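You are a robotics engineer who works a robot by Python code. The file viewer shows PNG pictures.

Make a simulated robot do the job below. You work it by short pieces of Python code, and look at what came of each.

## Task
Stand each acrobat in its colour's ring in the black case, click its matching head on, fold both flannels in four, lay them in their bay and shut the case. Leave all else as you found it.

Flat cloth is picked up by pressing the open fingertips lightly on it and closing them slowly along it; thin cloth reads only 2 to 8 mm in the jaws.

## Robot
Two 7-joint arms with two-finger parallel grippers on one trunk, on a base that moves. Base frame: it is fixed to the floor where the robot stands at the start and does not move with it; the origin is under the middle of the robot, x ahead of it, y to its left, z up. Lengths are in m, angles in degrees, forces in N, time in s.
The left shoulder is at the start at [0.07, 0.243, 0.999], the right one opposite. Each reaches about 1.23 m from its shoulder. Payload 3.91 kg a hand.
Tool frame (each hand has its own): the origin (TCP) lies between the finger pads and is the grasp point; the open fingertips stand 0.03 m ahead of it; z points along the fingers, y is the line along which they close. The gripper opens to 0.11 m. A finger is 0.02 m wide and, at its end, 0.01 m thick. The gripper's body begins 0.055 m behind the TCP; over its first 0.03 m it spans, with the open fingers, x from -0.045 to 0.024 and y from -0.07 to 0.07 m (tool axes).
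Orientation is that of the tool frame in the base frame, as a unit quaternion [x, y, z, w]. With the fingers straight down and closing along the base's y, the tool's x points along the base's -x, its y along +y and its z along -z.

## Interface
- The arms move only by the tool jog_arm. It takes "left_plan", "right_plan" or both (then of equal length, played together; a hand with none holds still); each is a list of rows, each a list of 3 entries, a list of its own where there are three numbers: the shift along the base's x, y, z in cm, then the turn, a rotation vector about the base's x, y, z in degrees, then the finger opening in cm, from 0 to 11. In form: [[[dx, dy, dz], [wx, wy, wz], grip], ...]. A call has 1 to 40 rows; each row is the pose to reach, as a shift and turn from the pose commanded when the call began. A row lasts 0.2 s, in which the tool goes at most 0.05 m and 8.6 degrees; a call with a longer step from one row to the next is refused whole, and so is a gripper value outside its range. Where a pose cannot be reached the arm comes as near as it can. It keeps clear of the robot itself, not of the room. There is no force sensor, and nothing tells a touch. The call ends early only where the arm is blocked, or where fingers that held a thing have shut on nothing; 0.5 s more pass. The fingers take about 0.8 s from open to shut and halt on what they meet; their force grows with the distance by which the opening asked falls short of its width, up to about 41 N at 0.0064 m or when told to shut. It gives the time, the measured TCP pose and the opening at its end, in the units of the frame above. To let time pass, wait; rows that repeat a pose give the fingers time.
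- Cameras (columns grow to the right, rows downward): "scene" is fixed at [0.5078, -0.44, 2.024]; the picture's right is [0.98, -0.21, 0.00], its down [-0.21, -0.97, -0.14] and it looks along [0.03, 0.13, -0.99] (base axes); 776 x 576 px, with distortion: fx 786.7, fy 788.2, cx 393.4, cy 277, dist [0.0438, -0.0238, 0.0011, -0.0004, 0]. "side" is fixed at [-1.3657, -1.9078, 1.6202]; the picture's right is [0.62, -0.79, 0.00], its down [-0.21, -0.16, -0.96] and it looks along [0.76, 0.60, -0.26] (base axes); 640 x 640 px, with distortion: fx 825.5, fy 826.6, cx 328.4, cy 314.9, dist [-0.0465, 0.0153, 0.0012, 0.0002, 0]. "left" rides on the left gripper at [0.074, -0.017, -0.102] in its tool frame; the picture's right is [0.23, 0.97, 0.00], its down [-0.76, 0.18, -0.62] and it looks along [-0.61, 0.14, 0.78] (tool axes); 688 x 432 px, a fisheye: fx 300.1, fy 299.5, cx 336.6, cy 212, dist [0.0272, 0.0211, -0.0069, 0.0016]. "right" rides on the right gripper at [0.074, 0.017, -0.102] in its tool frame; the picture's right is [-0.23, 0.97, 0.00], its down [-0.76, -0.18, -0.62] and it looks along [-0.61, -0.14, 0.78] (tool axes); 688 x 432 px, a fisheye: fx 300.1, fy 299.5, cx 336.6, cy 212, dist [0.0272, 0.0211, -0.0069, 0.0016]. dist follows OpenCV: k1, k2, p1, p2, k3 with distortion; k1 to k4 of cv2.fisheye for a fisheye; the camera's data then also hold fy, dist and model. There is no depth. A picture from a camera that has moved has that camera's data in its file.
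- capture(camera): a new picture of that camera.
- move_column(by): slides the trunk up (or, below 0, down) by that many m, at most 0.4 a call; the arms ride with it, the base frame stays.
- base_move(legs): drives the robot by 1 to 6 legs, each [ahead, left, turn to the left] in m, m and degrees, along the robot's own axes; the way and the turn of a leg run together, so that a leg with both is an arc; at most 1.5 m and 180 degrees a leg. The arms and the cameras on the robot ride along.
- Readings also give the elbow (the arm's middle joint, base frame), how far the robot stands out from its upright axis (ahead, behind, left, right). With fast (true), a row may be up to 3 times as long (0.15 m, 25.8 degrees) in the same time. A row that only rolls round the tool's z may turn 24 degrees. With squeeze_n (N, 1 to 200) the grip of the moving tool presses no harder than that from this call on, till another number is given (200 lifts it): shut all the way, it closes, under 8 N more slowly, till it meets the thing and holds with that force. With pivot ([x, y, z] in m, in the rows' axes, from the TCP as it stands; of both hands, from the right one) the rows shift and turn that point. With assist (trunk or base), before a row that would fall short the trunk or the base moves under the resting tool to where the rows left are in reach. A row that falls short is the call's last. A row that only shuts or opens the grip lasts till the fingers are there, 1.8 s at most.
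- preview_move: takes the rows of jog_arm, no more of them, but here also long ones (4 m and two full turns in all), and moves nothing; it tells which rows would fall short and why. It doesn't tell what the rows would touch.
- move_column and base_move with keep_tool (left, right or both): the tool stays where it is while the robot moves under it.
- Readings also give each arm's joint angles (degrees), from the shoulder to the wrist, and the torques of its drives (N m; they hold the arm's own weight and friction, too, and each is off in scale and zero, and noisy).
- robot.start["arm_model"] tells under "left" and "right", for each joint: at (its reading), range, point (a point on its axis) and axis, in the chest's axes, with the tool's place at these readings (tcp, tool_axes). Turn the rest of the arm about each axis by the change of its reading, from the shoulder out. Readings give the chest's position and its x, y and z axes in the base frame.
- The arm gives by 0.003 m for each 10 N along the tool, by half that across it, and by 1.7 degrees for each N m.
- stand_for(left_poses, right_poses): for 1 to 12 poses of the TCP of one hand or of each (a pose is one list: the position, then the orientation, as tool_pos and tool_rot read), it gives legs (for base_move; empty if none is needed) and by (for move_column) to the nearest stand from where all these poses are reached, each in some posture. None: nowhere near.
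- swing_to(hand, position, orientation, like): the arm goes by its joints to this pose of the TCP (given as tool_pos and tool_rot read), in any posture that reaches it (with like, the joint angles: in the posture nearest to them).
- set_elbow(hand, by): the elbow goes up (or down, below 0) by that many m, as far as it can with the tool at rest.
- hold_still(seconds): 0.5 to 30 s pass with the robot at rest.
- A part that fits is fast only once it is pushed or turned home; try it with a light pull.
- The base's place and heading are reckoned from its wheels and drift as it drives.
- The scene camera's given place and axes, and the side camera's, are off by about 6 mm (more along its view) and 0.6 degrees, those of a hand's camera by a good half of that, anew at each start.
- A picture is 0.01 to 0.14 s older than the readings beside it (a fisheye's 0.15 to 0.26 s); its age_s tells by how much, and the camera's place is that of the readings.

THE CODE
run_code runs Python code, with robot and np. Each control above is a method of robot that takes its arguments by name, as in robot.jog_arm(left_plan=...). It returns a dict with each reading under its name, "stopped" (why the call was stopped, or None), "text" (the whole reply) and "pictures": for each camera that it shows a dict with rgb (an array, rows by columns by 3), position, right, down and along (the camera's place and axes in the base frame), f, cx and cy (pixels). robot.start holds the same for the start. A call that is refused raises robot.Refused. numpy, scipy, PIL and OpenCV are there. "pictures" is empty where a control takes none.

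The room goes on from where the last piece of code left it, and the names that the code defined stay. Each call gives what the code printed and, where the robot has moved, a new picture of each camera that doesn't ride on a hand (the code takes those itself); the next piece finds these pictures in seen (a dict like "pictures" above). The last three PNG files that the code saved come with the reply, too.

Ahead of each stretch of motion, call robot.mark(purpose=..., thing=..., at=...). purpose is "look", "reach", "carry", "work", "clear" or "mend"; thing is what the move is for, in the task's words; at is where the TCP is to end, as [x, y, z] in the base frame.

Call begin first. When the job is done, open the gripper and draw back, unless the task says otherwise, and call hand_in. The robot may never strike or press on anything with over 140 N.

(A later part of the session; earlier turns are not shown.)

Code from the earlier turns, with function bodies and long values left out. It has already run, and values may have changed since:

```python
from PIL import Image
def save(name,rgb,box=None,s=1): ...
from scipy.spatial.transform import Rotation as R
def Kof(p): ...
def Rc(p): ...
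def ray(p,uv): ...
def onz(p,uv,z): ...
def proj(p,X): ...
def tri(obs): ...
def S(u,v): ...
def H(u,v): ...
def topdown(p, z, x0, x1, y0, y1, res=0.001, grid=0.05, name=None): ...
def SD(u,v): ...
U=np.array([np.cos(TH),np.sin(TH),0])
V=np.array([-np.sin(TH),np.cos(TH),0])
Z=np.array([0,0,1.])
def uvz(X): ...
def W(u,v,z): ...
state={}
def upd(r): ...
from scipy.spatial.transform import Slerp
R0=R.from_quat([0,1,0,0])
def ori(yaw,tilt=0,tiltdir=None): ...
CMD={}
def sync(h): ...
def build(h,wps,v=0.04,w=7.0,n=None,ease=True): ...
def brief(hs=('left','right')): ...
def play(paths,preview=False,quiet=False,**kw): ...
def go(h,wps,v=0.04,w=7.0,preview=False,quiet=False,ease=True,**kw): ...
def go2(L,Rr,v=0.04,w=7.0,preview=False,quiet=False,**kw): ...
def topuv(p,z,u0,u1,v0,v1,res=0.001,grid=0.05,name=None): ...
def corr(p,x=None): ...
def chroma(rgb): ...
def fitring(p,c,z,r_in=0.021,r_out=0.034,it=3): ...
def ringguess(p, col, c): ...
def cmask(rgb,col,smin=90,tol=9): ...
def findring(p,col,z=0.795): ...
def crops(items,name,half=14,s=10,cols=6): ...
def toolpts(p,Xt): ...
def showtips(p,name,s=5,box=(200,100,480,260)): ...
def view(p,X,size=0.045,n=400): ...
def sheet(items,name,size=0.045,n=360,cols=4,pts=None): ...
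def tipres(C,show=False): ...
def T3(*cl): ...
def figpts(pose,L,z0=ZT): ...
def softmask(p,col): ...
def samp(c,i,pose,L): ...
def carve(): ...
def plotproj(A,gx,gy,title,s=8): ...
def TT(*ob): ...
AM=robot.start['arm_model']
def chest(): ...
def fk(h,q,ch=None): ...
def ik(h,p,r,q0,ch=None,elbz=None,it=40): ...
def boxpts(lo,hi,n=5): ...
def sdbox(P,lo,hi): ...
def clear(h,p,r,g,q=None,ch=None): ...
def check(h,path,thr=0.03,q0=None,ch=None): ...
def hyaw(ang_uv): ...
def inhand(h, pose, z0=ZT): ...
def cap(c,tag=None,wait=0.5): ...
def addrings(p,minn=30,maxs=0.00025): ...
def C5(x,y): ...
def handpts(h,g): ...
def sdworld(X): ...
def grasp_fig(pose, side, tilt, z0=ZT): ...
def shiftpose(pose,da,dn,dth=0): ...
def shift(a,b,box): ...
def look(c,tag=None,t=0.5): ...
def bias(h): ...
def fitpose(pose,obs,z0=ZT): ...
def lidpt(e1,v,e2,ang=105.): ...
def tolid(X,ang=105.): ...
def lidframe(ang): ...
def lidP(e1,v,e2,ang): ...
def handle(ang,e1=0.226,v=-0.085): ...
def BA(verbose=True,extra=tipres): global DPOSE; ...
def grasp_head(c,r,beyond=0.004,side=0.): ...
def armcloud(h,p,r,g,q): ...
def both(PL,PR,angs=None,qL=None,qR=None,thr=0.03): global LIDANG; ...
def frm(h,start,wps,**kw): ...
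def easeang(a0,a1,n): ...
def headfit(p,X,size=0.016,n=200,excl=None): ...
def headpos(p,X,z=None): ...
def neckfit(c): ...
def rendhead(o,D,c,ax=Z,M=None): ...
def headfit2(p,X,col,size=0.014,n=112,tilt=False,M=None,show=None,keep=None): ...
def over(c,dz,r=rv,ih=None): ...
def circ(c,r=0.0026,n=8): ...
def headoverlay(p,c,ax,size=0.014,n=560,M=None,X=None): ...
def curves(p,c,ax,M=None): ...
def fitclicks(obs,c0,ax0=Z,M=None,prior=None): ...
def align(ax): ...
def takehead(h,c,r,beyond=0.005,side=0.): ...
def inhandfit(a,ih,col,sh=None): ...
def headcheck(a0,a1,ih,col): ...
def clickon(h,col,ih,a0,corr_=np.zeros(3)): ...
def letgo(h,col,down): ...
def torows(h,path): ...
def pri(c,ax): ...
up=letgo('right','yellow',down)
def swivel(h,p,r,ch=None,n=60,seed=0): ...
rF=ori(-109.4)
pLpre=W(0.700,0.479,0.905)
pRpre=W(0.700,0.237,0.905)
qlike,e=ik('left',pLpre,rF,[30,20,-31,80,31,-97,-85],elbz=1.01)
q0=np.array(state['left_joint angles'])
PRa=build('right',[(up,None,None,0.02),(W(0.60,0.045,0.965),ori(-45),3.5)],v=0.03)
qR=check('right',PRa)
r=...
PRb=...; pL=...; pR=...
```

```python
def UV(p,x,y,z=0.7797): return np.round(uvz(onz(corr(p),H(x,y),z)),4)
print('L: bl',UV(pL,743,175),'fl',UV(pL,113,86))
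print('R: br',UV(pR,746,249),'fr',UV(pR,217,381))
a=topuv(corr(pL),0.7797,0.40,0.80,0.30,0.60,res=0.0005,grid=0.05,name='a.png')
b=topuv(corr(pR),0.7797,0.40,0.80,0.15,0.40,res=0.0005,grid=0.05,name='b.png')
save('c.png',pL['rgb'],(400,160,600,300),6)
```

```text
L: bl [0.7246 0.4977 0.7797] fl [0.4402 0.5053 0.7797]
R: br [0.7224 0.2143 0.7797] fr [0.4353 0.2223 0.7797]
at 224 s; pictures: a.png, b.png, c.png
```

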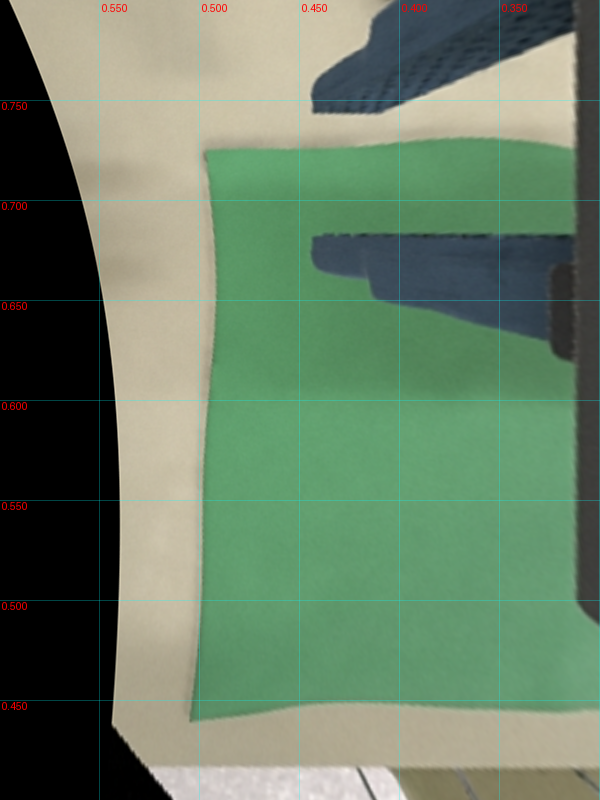

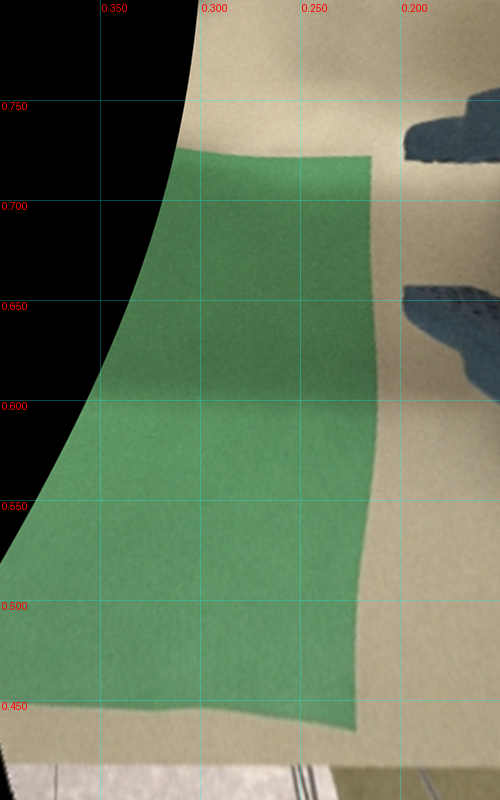

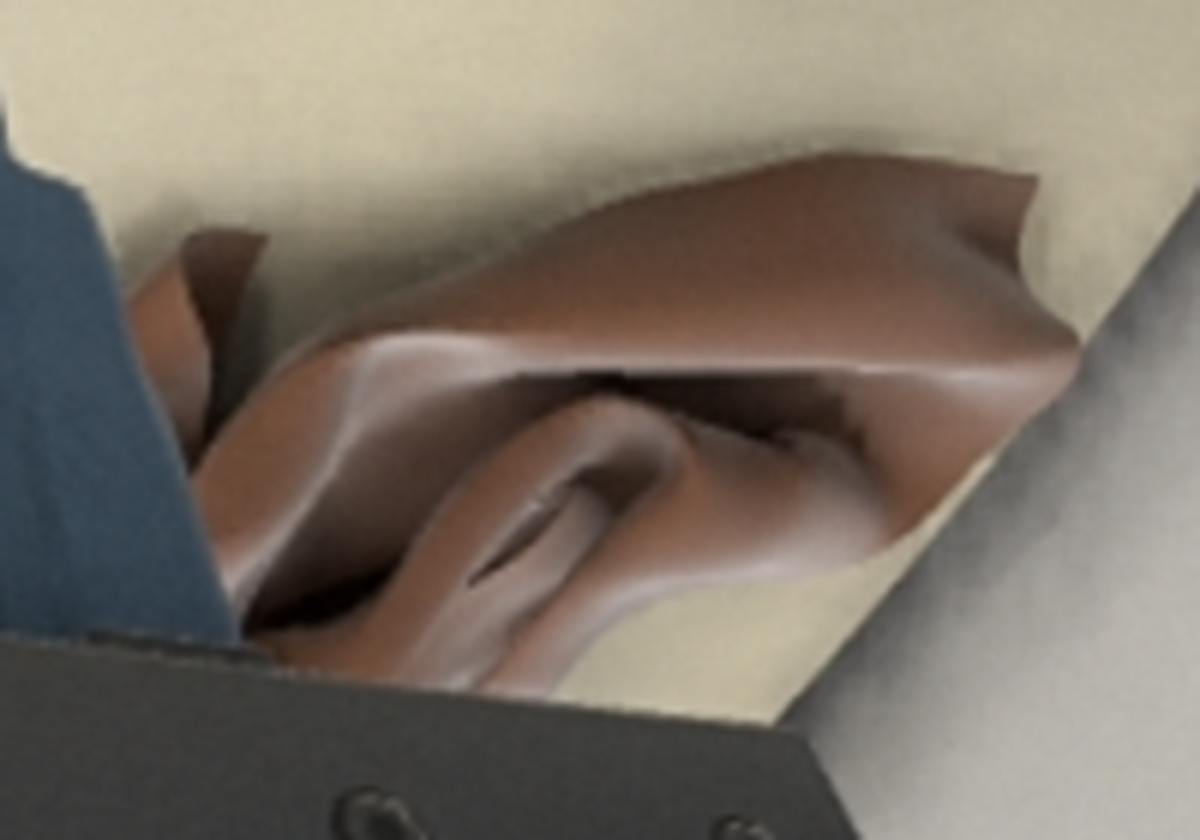

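```python
gR=W(0.697,0.235,0.8075);gL=W(0.700,0.475,0.8075)
robot.mark(purpose='reach',thing='green flannel',at=[float(x) for x in gR])
r=go2([(gL+0.012*Z,rF,4.0,0.03),(gL,rF,4.0,0.005)],[(gR+0.012*Z,rF,4.0,0.03),(gR,rF,4.0,0.005)])
pL=look('left','g-down');pR=cap('right','g-down',wait=0);brief()
def pair(a,b,name='a.png',box=(200,60,490,290),s=2.6):
    ims=[np.array(Image.fromarray(p['rgb']).crop(box).resize((int((box[2]-box[0])*s),int((box[3]-box[1])*s)),Image.LANCZOS)) for p in (a,b)]
    Image.fromarray(np.hstack(ims)).save(name)
pair(pL,pR)
```

```text
left pos [0.8185, 0.2147, 0.8113] uvz [0.7007 0.4744 0.8113] err mm [ 0.5 -0.8  3.8] deg [ 0.3  0.  -0.1] grip 0.0398
   q [32.7, 24.3, -38.7, 81.1, 37.2, -94.5, -79.5] elbow uvz [0.1977 0.5404 0.997 ] tau [31.74, 3.93, 9.95, 11.34, 0.1, 0.15, 0.14]
right pos [0.7356, -0.0103, 0.8113] uvz [0.6973 0.2346 0.8113] err mm [ 0.1 -0.4  3.8] deg [-0.1  0.2 -0.6] grip 0.0384
   q [70.3, 23.5, -106.3, 87.8, -109.1, 66.1, 1.0] elbow uvz [ 0.6575 -0.2202  1.222 ] tau [30.52, -0.36, 11.71, 2.68, -0.04, -0.32, 0.06]
left pos [0.8186, 0.2147, 0.8113] uvz [0.7008 0.4744 0.8113] err mm [ 0.6 -0.8  3.8] deg [ 0.3  0.  -0.1] grip 0.0398
   q [32.8, 24.3, -38.8, 81.0, 37.2, -94.5, -79.5] elbow uvz [0.1977 0.5404 0.997 ] tau [31.69, 4.63, 10.24, 10.72, 0.13, 0.37, 0.1]
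right pos [0.7357, -0.0103, 0.8113] uvz [0.6974 0.2347 0.8113] err mm [ 0.2 -0.4  3.8] deg [-0.1  0.2 -0.6] grip 0.0382
   q [70.3, 23.5, -106.3, 87.7, -109.1, 66.0, 0.9] elbow uvz [ 0.6574 -0.2201  1.221 ] tau [30.62, -0.93, 11.55, 2.12, -0.2, -0.28, 0.12]
at 226 s; pictures: scene, side, a.png
```

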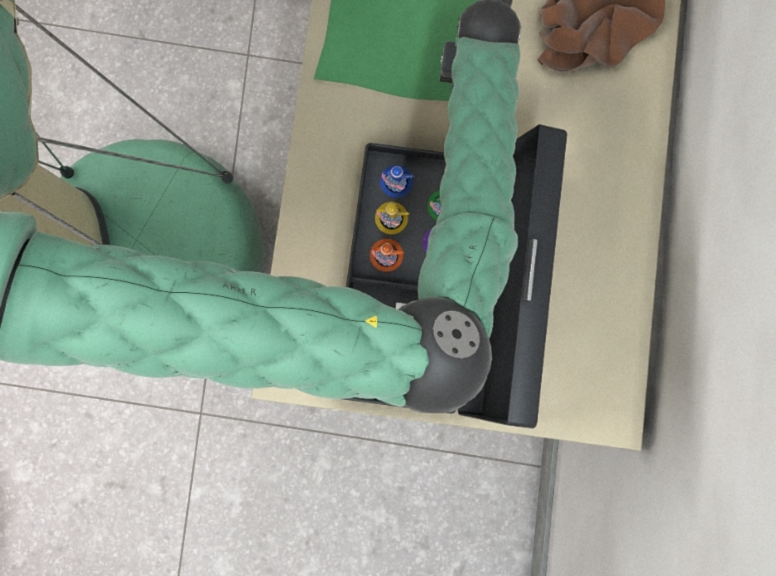

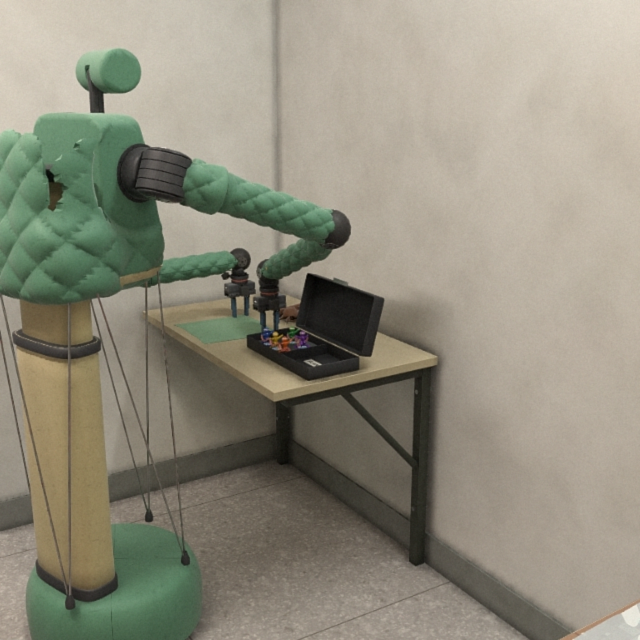

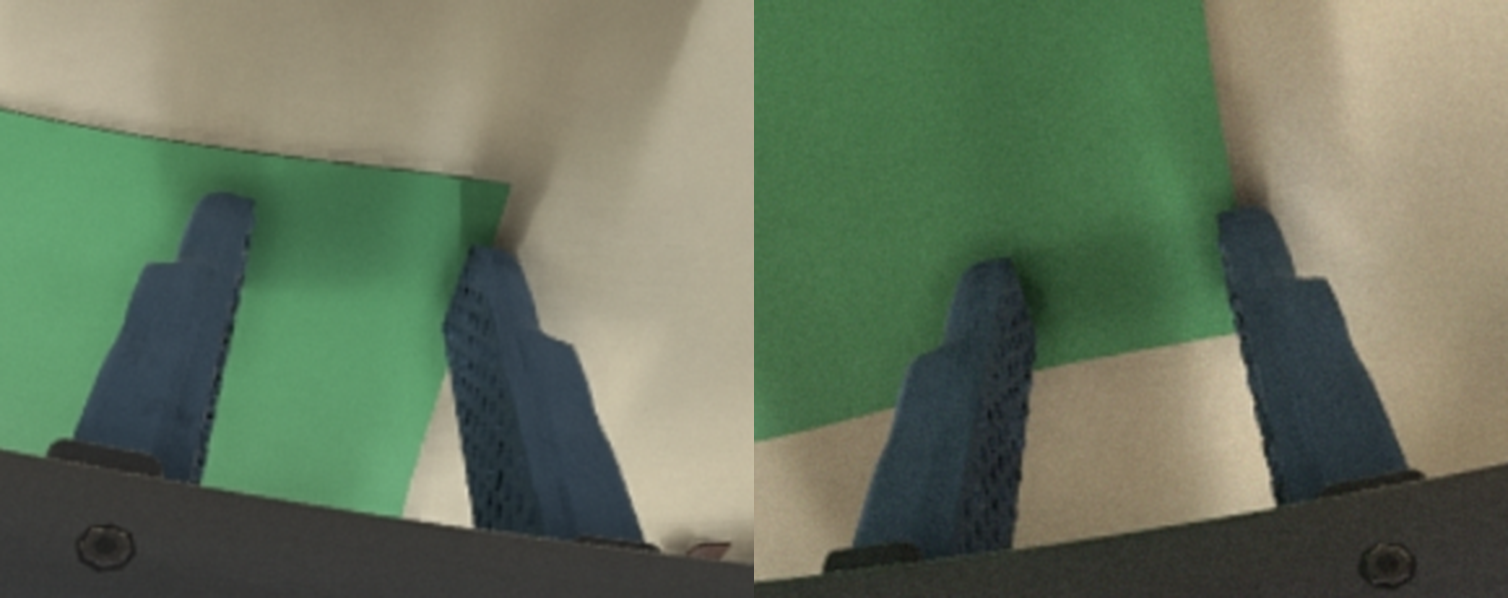

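```python
def pinchrows(h,dirn,g0,z,step=0.5,keep=0.5):
    p0,r0,_=CMD[h];out=[];g=g0
    while g>1e-6:
        g=max(0,g-step);p=p0+dirn*(g0-g)/100*keep;p=np.array([p[0],p[1],z]);out.append((p,r0,g))
    return out+[out[-1]]
robot.mark(purpose='work',thing='green flannel',at=[float(x) for x in W(0.677,0.235,0.8095)])
r=play({'left':pinchrows('left',-U,4.0,0.8092),'right':pinchrows('right',-U,4.0,0.8092)})
pL=look('left','g-pinch');pR=cap('right','g-pinch',wait=0);brief()
pair(pL,pR)
```

```text
left pos [0.8005, 0.2208, 0.8114] uvz [0.6817 0.4742 0.8114] err mm [ 1.3 -1.4  2.2] deg [ 0.  -0.3  0.1] grip 0.0027
   q [30.9, 25.8, -38.3, 84.3, 37.5, -94.8, -78.4] elbow uvz [0.1783 0.5473 0.992 ] tau [29.93, 8.19, 10.78, 12.38, 0.04, -0.39, 0.17]
right pos [0.7174, -0.0036, 0.8114] uvz [0.6779 0.2349 0.8114] err mm [ 0.8 -0.4  2.2] deg [ 0.   0.  -0.3] grip 0.0029
   q [70.1, 23.8, -106.6, 90.2, -110.5, 66.3, 3.3] elbow uvz [ 0.6562 -0.2227  1.22  ] tau [31.12, -0.56, 12.02, 4.16, 0.03, -0.1, 0.14]
left pos [0.8005, 0.2208, 0.8114] uvz [0.6817 0.4742 0.8114] err mm [ 1.3 -1.4  2.2] deg [ 0.1 -0.1  0.1] grip 0.0027
   q [30.9, 25.8, -38.3, 84.3, 37.5, -94.8, -78.4] elbow uvz [0.1783 0.5473 0.992 ] tau [30.31, 7.87, 11.04, 11.97, -0.06, -0.49, 0.16]
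right pos [0.7174, -0.0036, 0.8114] uvz [0.6779 0.2349 0.8114] err mm [ 0.8 -0.4  2.2] deg [ 0.   0.  -0.3] grip 0.0029
   q [70.1, 23.8, -106.6, 90.2, -110.5, 66.3, 3.3] elbow uvz [ 0.6562 -0.2227  1.22  ] tau [30.87, -0.93, 12.22, 3.98, 0.07, -0.08, 0.14]
at 228 s; pictures: scene, side, a.png
```

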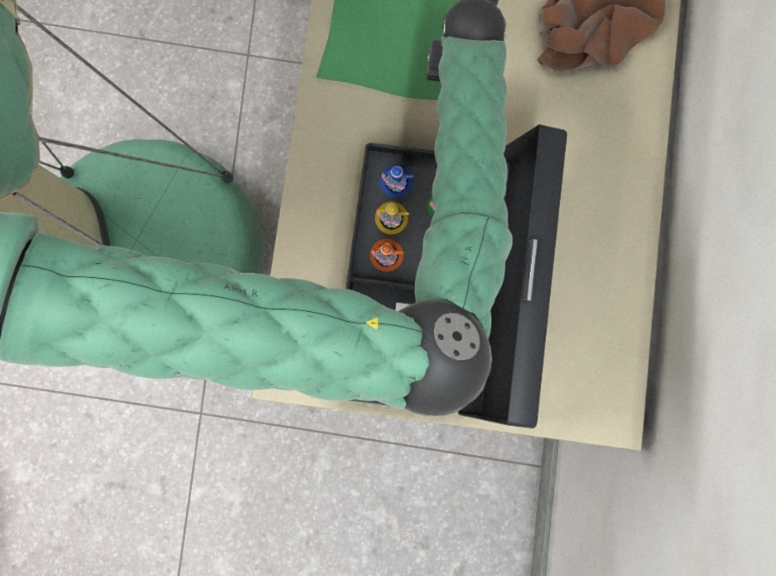

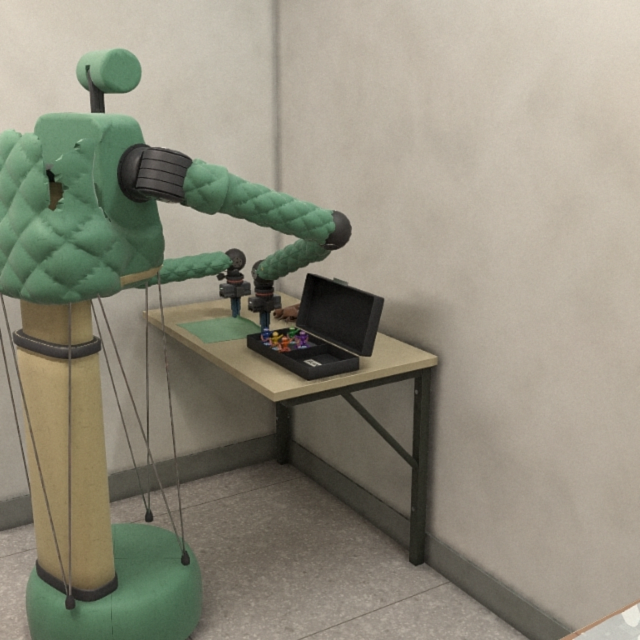

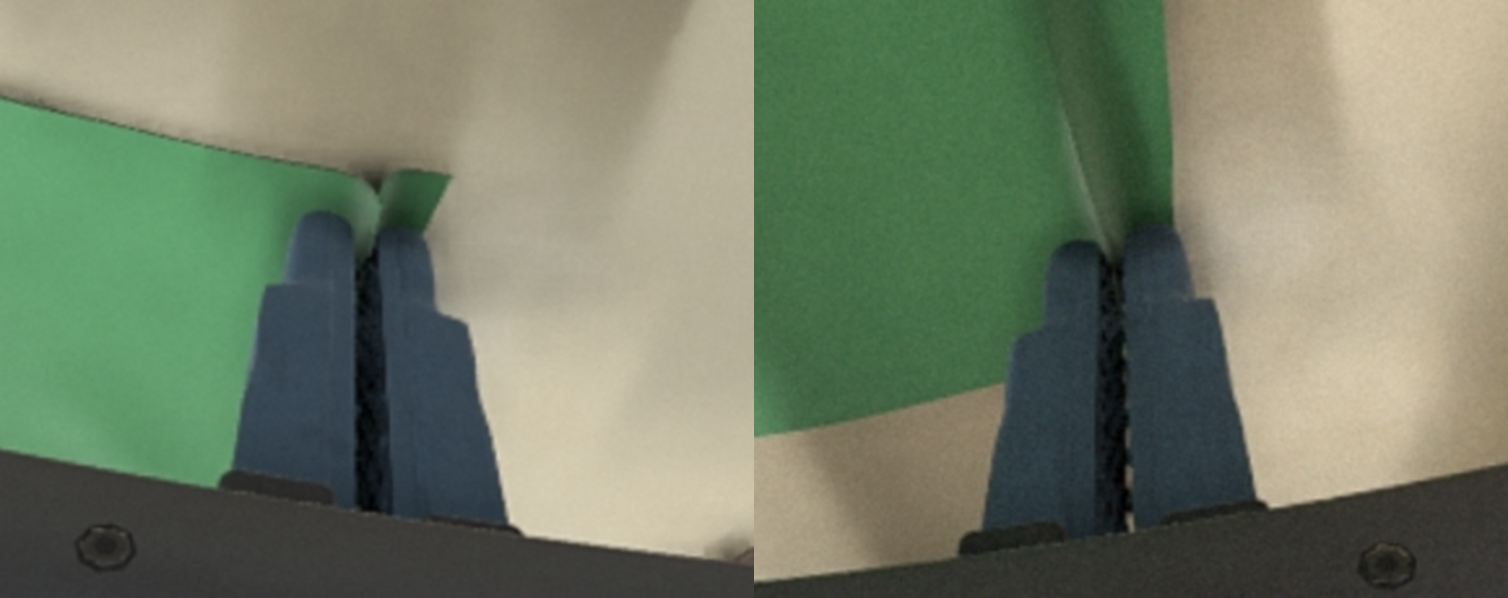

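```python
save('l.png',pL['rgb'],None,2);save('r.png',pR['rgb'],None,2)
a=topuv(corr(seen['scene']|{'cam':'scene'}),0.7797,0.40,0.80,0.15,0.40,res=0.0005,grid=0.05,name='b.png')
```

```text
at 228 s; pictures: l.png, r.png, b.png
```

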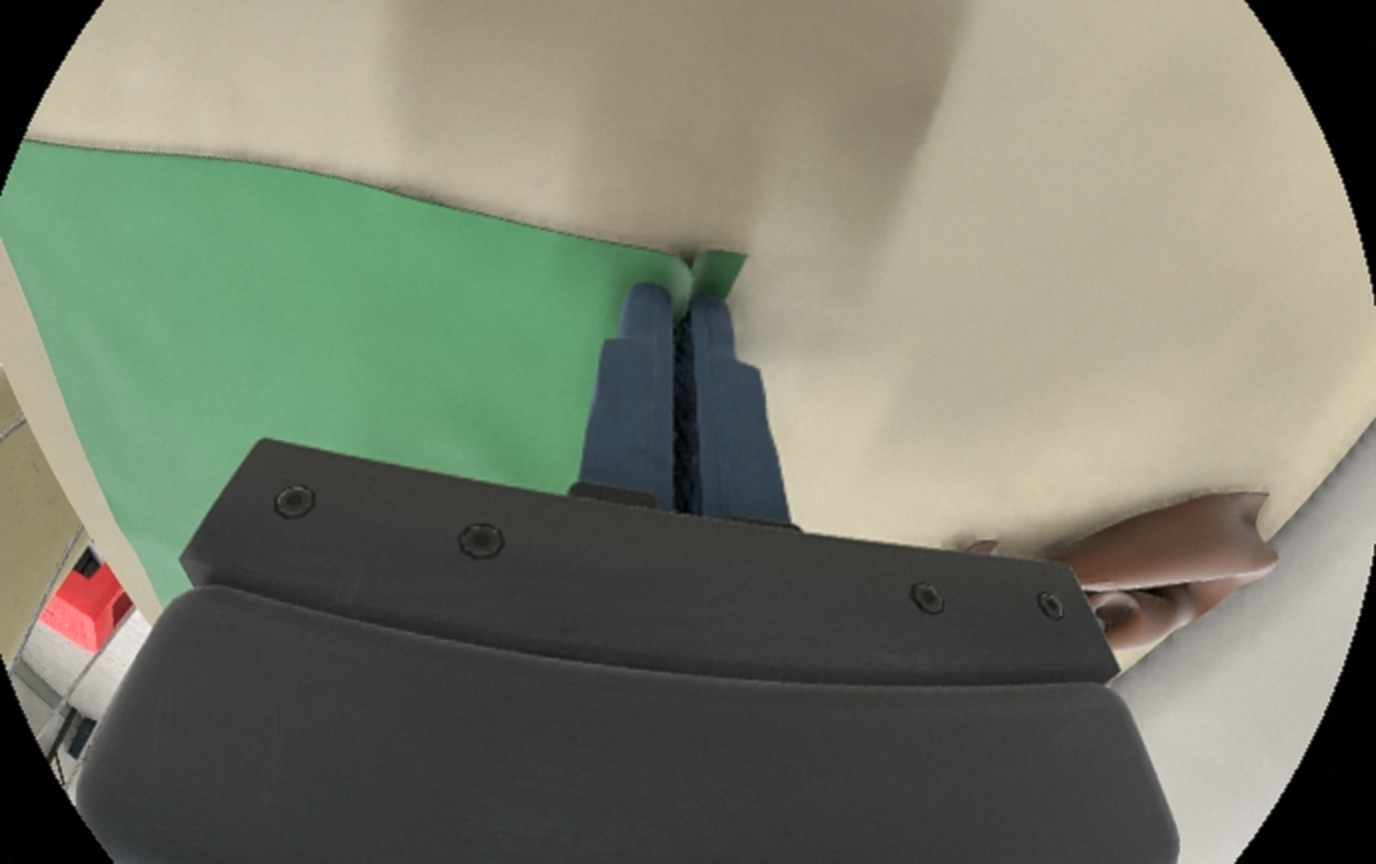

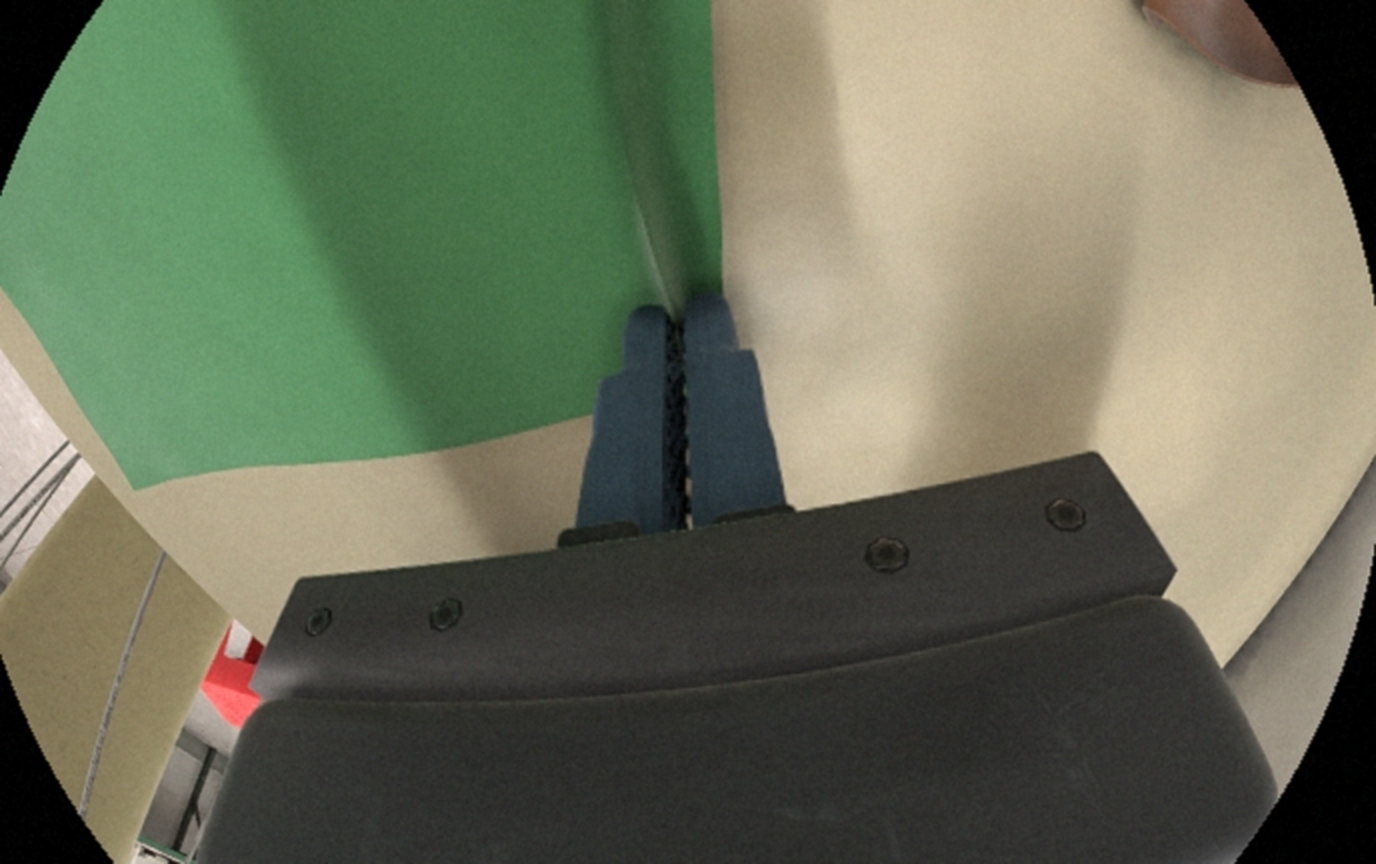

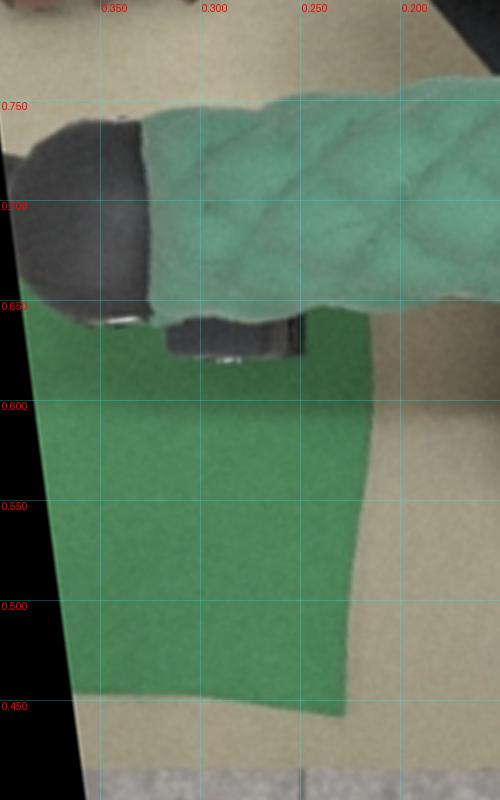

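```python
def tips(h,cmd=False):
    p,r=(CMD[h][0],CMD[h][1]) if cmd else (np.array(state[h+'_tool_pos']),R.from_quat(state[h+'_tool_rot']))
    return p+r.apply([0,0,0.03])
def foldarc(A,B,hgt,yaw,lean,ths,z0=0.781,g=0.,lean0=0.,thend=165.):
    """tips from A to B (uv), elliptical; lean: fingertips trail toward A"""
    A=np.array(A,float);B=np.array(B,float);d=(A-B)/np.linalg.norm(A-B);d3=d[0]*U+d[1]*V;out=[]
    for th in ths:
        s=(1-np.cos(np.radians(th)))/(1-np.cos(np.radians(thend)));q=A+(B-A)*s
        r=ori(yaw,lean0+(lean-lean0)*min(1,th/thend),d3)
        out.append((W(q[0],q[1],z0+hgt*np.sin(np.radians(th)))-r.apply([0,0,0.03]),r,g))
    return out
ths=easeang(0,150,15)
AL=uvz(tips('left',True))[:2];AR=uvz(tips('right',True))[:2];print(AL,AR)
FL=foldarc(AL,(0.499,0.482),0.082,-109.4,40,ths);FR=foldarc(AR,(0.497,0.242),0.082,-109.4,40,ths)
qL,qR=both(FL,FR,thr=0.04)
play({'left':FL,'right':FR},preview=True)
```

```text
[0.68  0.475] [0.677 0.235]
15 rows ik err 0.0002 [ -2.  43. -24. 117.  28. -59. -72.] [  70.   13. -120.  112. -149.   94.   44.] elbows [-0.1096  0.6011  0.9943] [ 0.6476 -0.1211  1.2028] {'l:fing/table': (0.009, 0), 'r:fing/table': (0.009, 0), 'arms': (0.089, 1)}
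every row is in reach
at 228 s; pictures: scene, side
```

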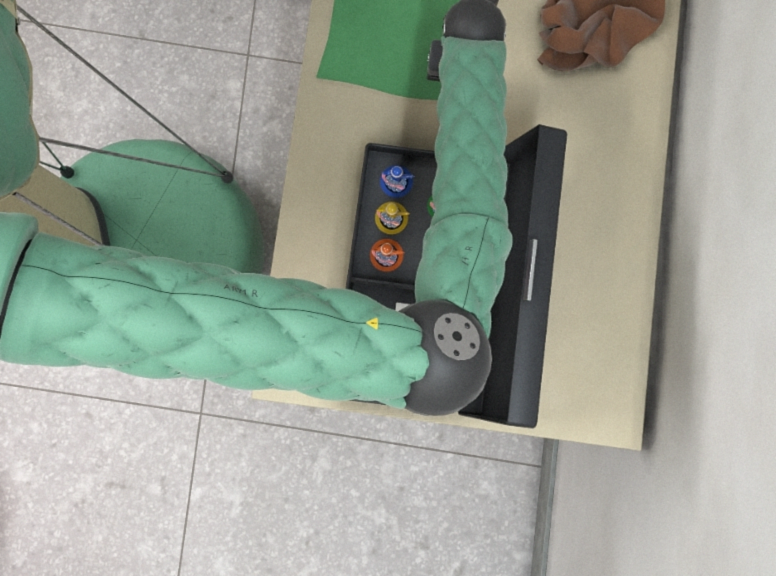

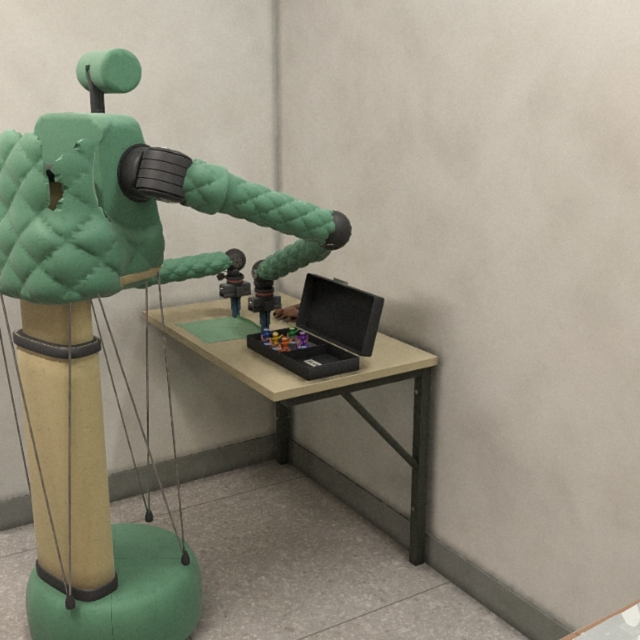

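```python
robot.mark(purpose='work',thing='green flannel',at=[float(x) for x in FR[-1][0]])
r=play({'left':FL,'right':FR})
pL=look('left','g-fold');pR=cap('right','g-fold',wait=0)
save('l.png',pL['rgb'],None,2);save('r.png',pR['rgb'],None,2)
```

```text
left pos [0.6231, 0.2911, 0.8462] uvz [0.491  0.4815 0.8462] err mm [ 0.3 -0.9  0. ] deg [0.  0.  0.3] grip 0.0027
   q [-2.1, 42.6, -23.1, 117.9, 27.8, -59.1, -71.8] elbow uvz [-0.1147  0.5936  0.994 ] tau [13.71, 20.97, 12.72, 15.24, -0.3, 0.48, 0.16]
right pos [0.5408, 0.0661, 0.8467] uvz [0.4881 0.242  0.8467] err mm [-0.3 -0.3  0.5] deg [-0.   0.4 -0.2] grip 0.0022
   q [70.4, 12.9, -119.8, 112.6, -148.8, 94.6, 44.9] elbow uvz [ 0.6451 -0.1248  1.206 ] tau [28.61, -4.65, 12.86, 7.08, -0.44, 0.28, 0.12]
at 232 s; pictures: scene, side, l.png, r.png
```

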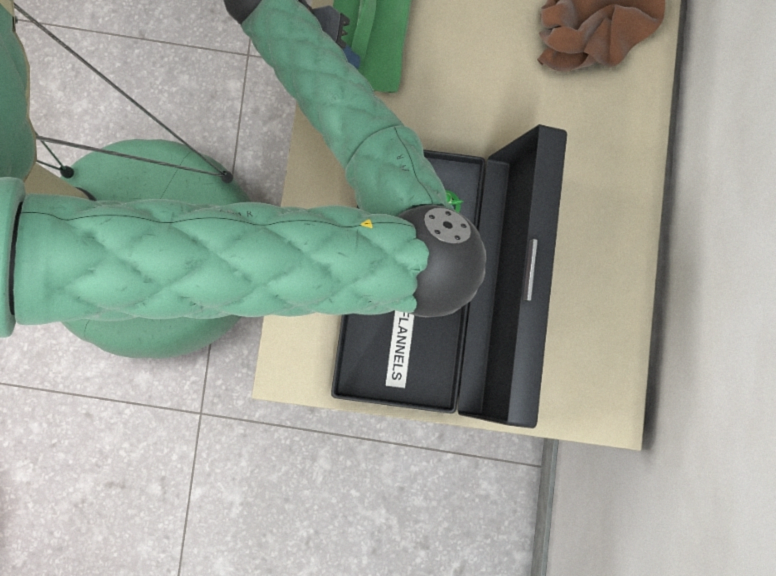

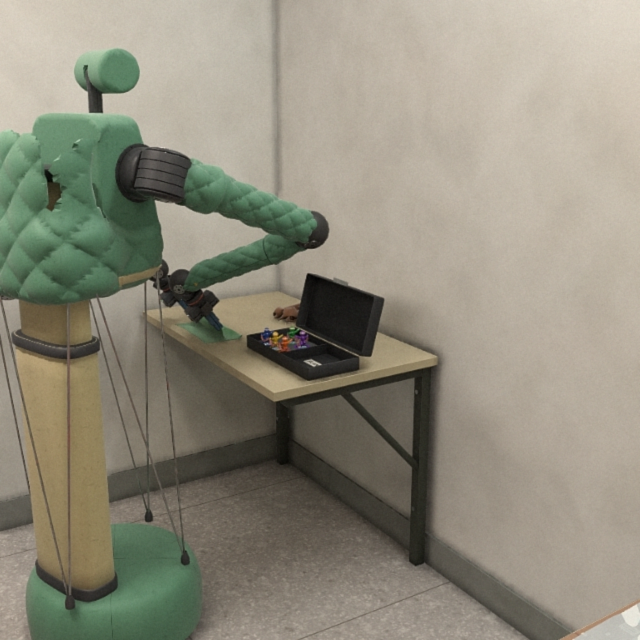

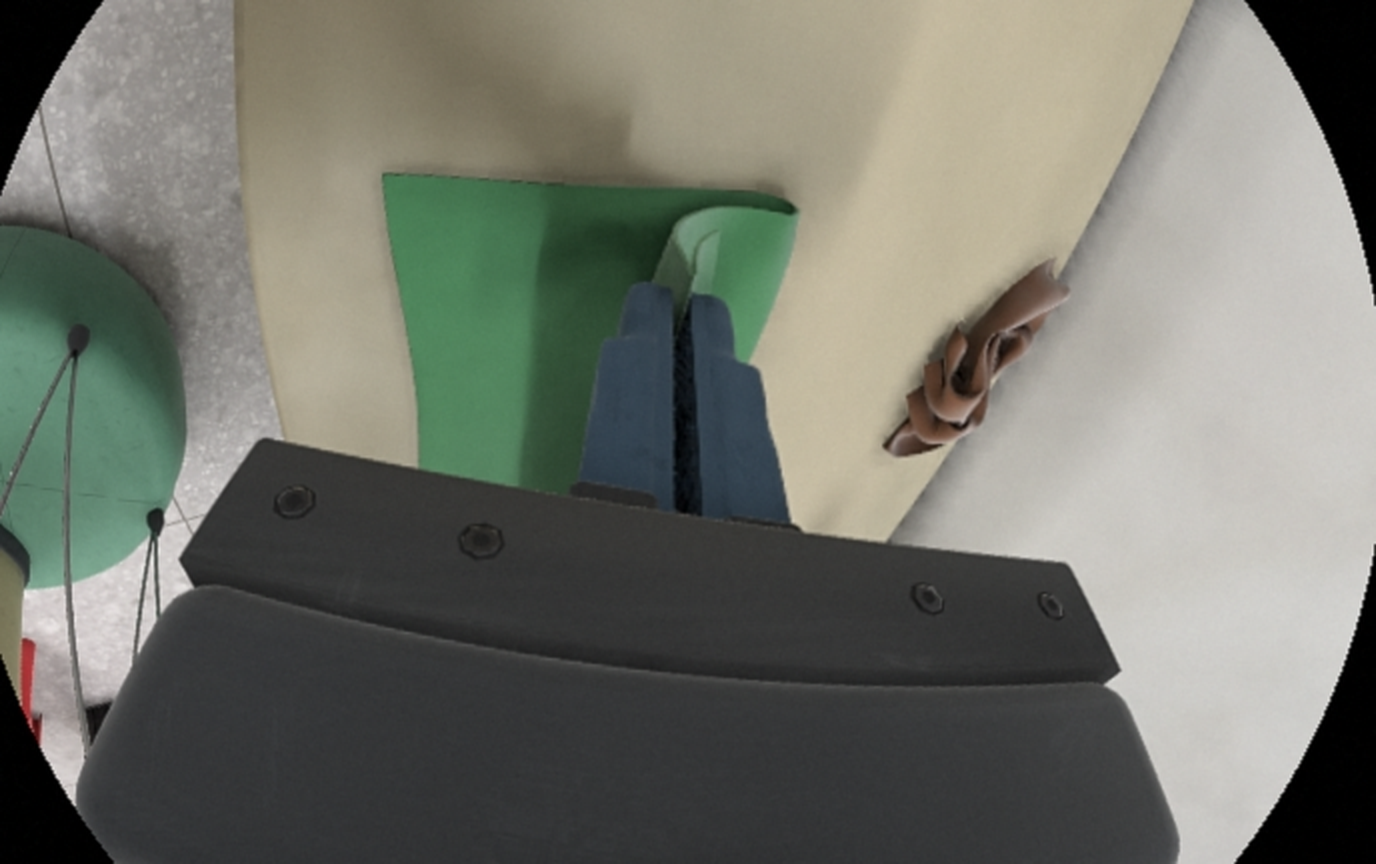

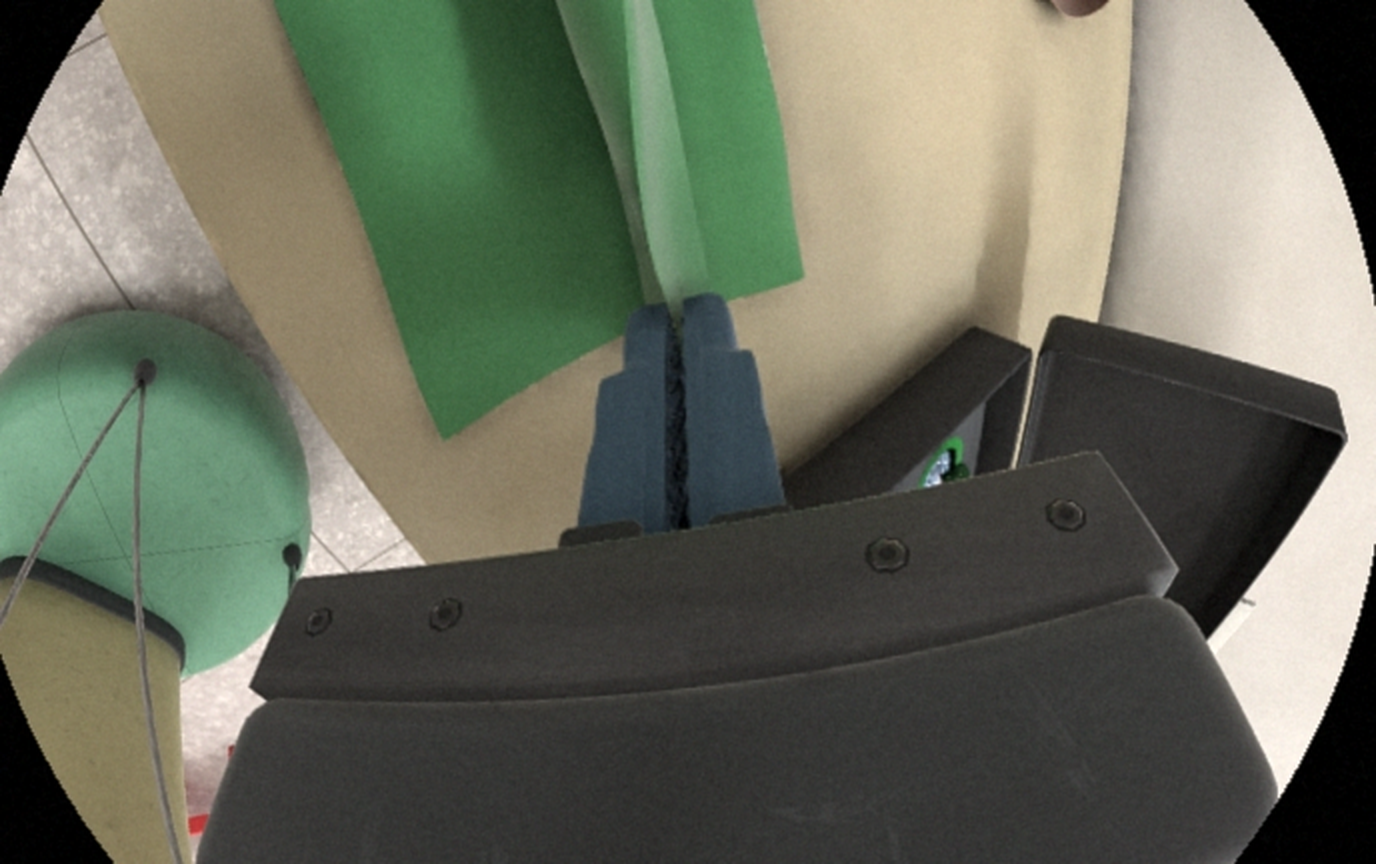

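```python
print('L: fl',UV(pL,383,174),'crease',UV(pL,798,211,0.785),UV(pL,755,355,0.785), 'front mid',UV(pL,418,460))
print('R: fr',UV(pR,445,438),'crease',UV(pR,804,276,0.785),UV(pR,755,10,0.785),'front mid',UV(pR,280,10))
print(uvz(tips('left')),uvz(tips('right')))
pair(pL,pR,box=(280,60,430,190),s=5)
```

```text
L: fl [0.4475 0.5073 0.7797] crease [0.5899 0.495  0.785 ] [0.5965 0.4282 0.785 ] front mid [0.4553 0.4123 0.7797]
R: fr [0.4434 0.2239 0.7797] crease [0.5857 0.2096 0.785 ] [0.5825 0.3094 0.785 ] front mid [0.4532 0.3459 0.7797]
[0.5087 0.4812 0.8223] [0.5056 0.2415 0.8223]
at 232 s; pictures: a.png
```

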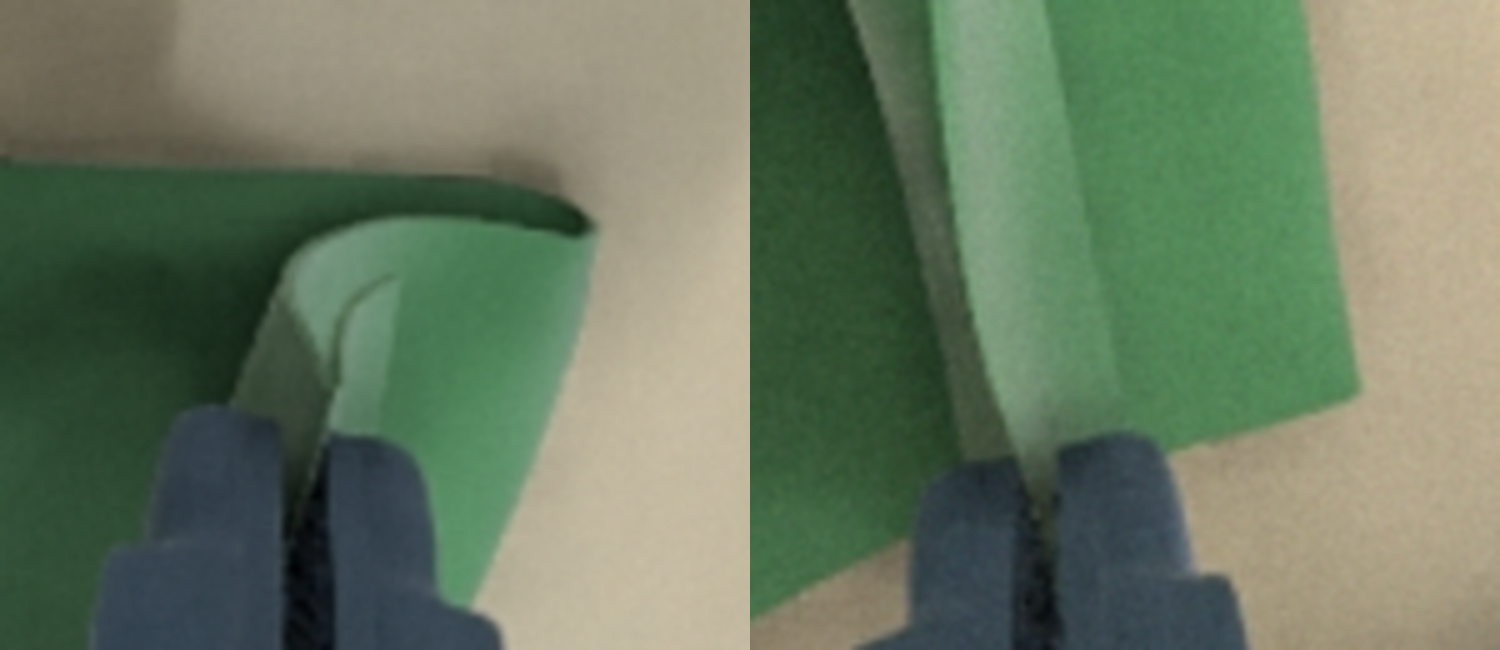

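```python
def laydown(h,tip,r,trail,op=2.4,back=0.055,rise=0.02):
    """tips to tip; open with the lower finger still; back along the tool axis"""
    zt=r.apply([0,0,1]);y=r.apply([0,1,0]);y=y if y@trail>0 else -y
    p=tip-0.03*zt;p0,r0,g0=CMD[h];sl=Slerp([0,1],R.concatenate([r0,r]))
    A=[(p0+(p-p0)*s,sl(s),0.) for s in(0.45,0.85,1.0)]
    B=[(p+y*op/200*s,r,op*s) for s in(0.4,0.8,1.0,1.0)]
    q=B[-1][0]
    B+=[(q-zt*back*s+Z*rise*s*s,r,op+(4-op)*s) for s in(0.12,0.35,0.65,0.9,1.0)]
    return A,B
rE=ori(-109.4,40,U)
AL_,BL_=laydown('left',W(0.500,0.483,0.797),rE,U);AR_,BR_=laydown('right',W(0.497,0.242,0.797),rE,U)
both(AL_+BL_,AR_+BR_,thr=0.04)
play({'left':AL_,'right':AR_},quiet=True)
robot.mark(purpose='clear',thing='green flannel',at=[float(x) for x in BR_[-1][0]])
play({'left':BL_,'right':BR_})
pL=look('left','g-f1');pR=cap('right','g-f1',wait=0)
save('l.png',pL['rgb'],None,2);save('r.png',pR['rgb'],None,2)
```

```text
12 rows ik err 0.0002 [ -7.  46. -19. 124.  26. -58. -70.] [  71.   11. -120.  118. -150.  101.   48.] elbows [-0.1512  0.6102  1.0109] [ 0.6452 -0.1025  1.2149] {'l:fing/table': (0.013, 6), 'r:fing/table': (0.013, 6), 'arms': (0.089, 1)}
left pos [0.5899, 0.3034, 0.8897] uvz [0.4556 0.4821 0.8897] err mm [ 0.7 -1.2 -0.1] deg [-0.   0.2  0.3] grip 0.041
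   q [-7.5, 45.8, -19.0, 125.0, 25.6, -58.1, -69.1] elbow uvz [-0.1547  0.605   1.016 ] tau [9.18, 22.66, 12.84, 13.86, -0.22, 0.63, 0.1]
right pos [0.5066, 0.0782, 0.8901] uvz [0.4519 0.242  0.8901] err mm [ 0.3 -0.1  0.3] deg [ 0.   0.1 -0.4] grip 0.0389
   q [74.0, 9.3, -122.1, 118.0, -147.8, 100.4, 51.7] elbow uvz [ 0.6492 -0.0884  1.236 ] tau [27.86, -5.61, 12.7, 6.64, -0.48, 0.39, 0.13]
at 236 s; pictures: scene, side, l.png, r.png
```

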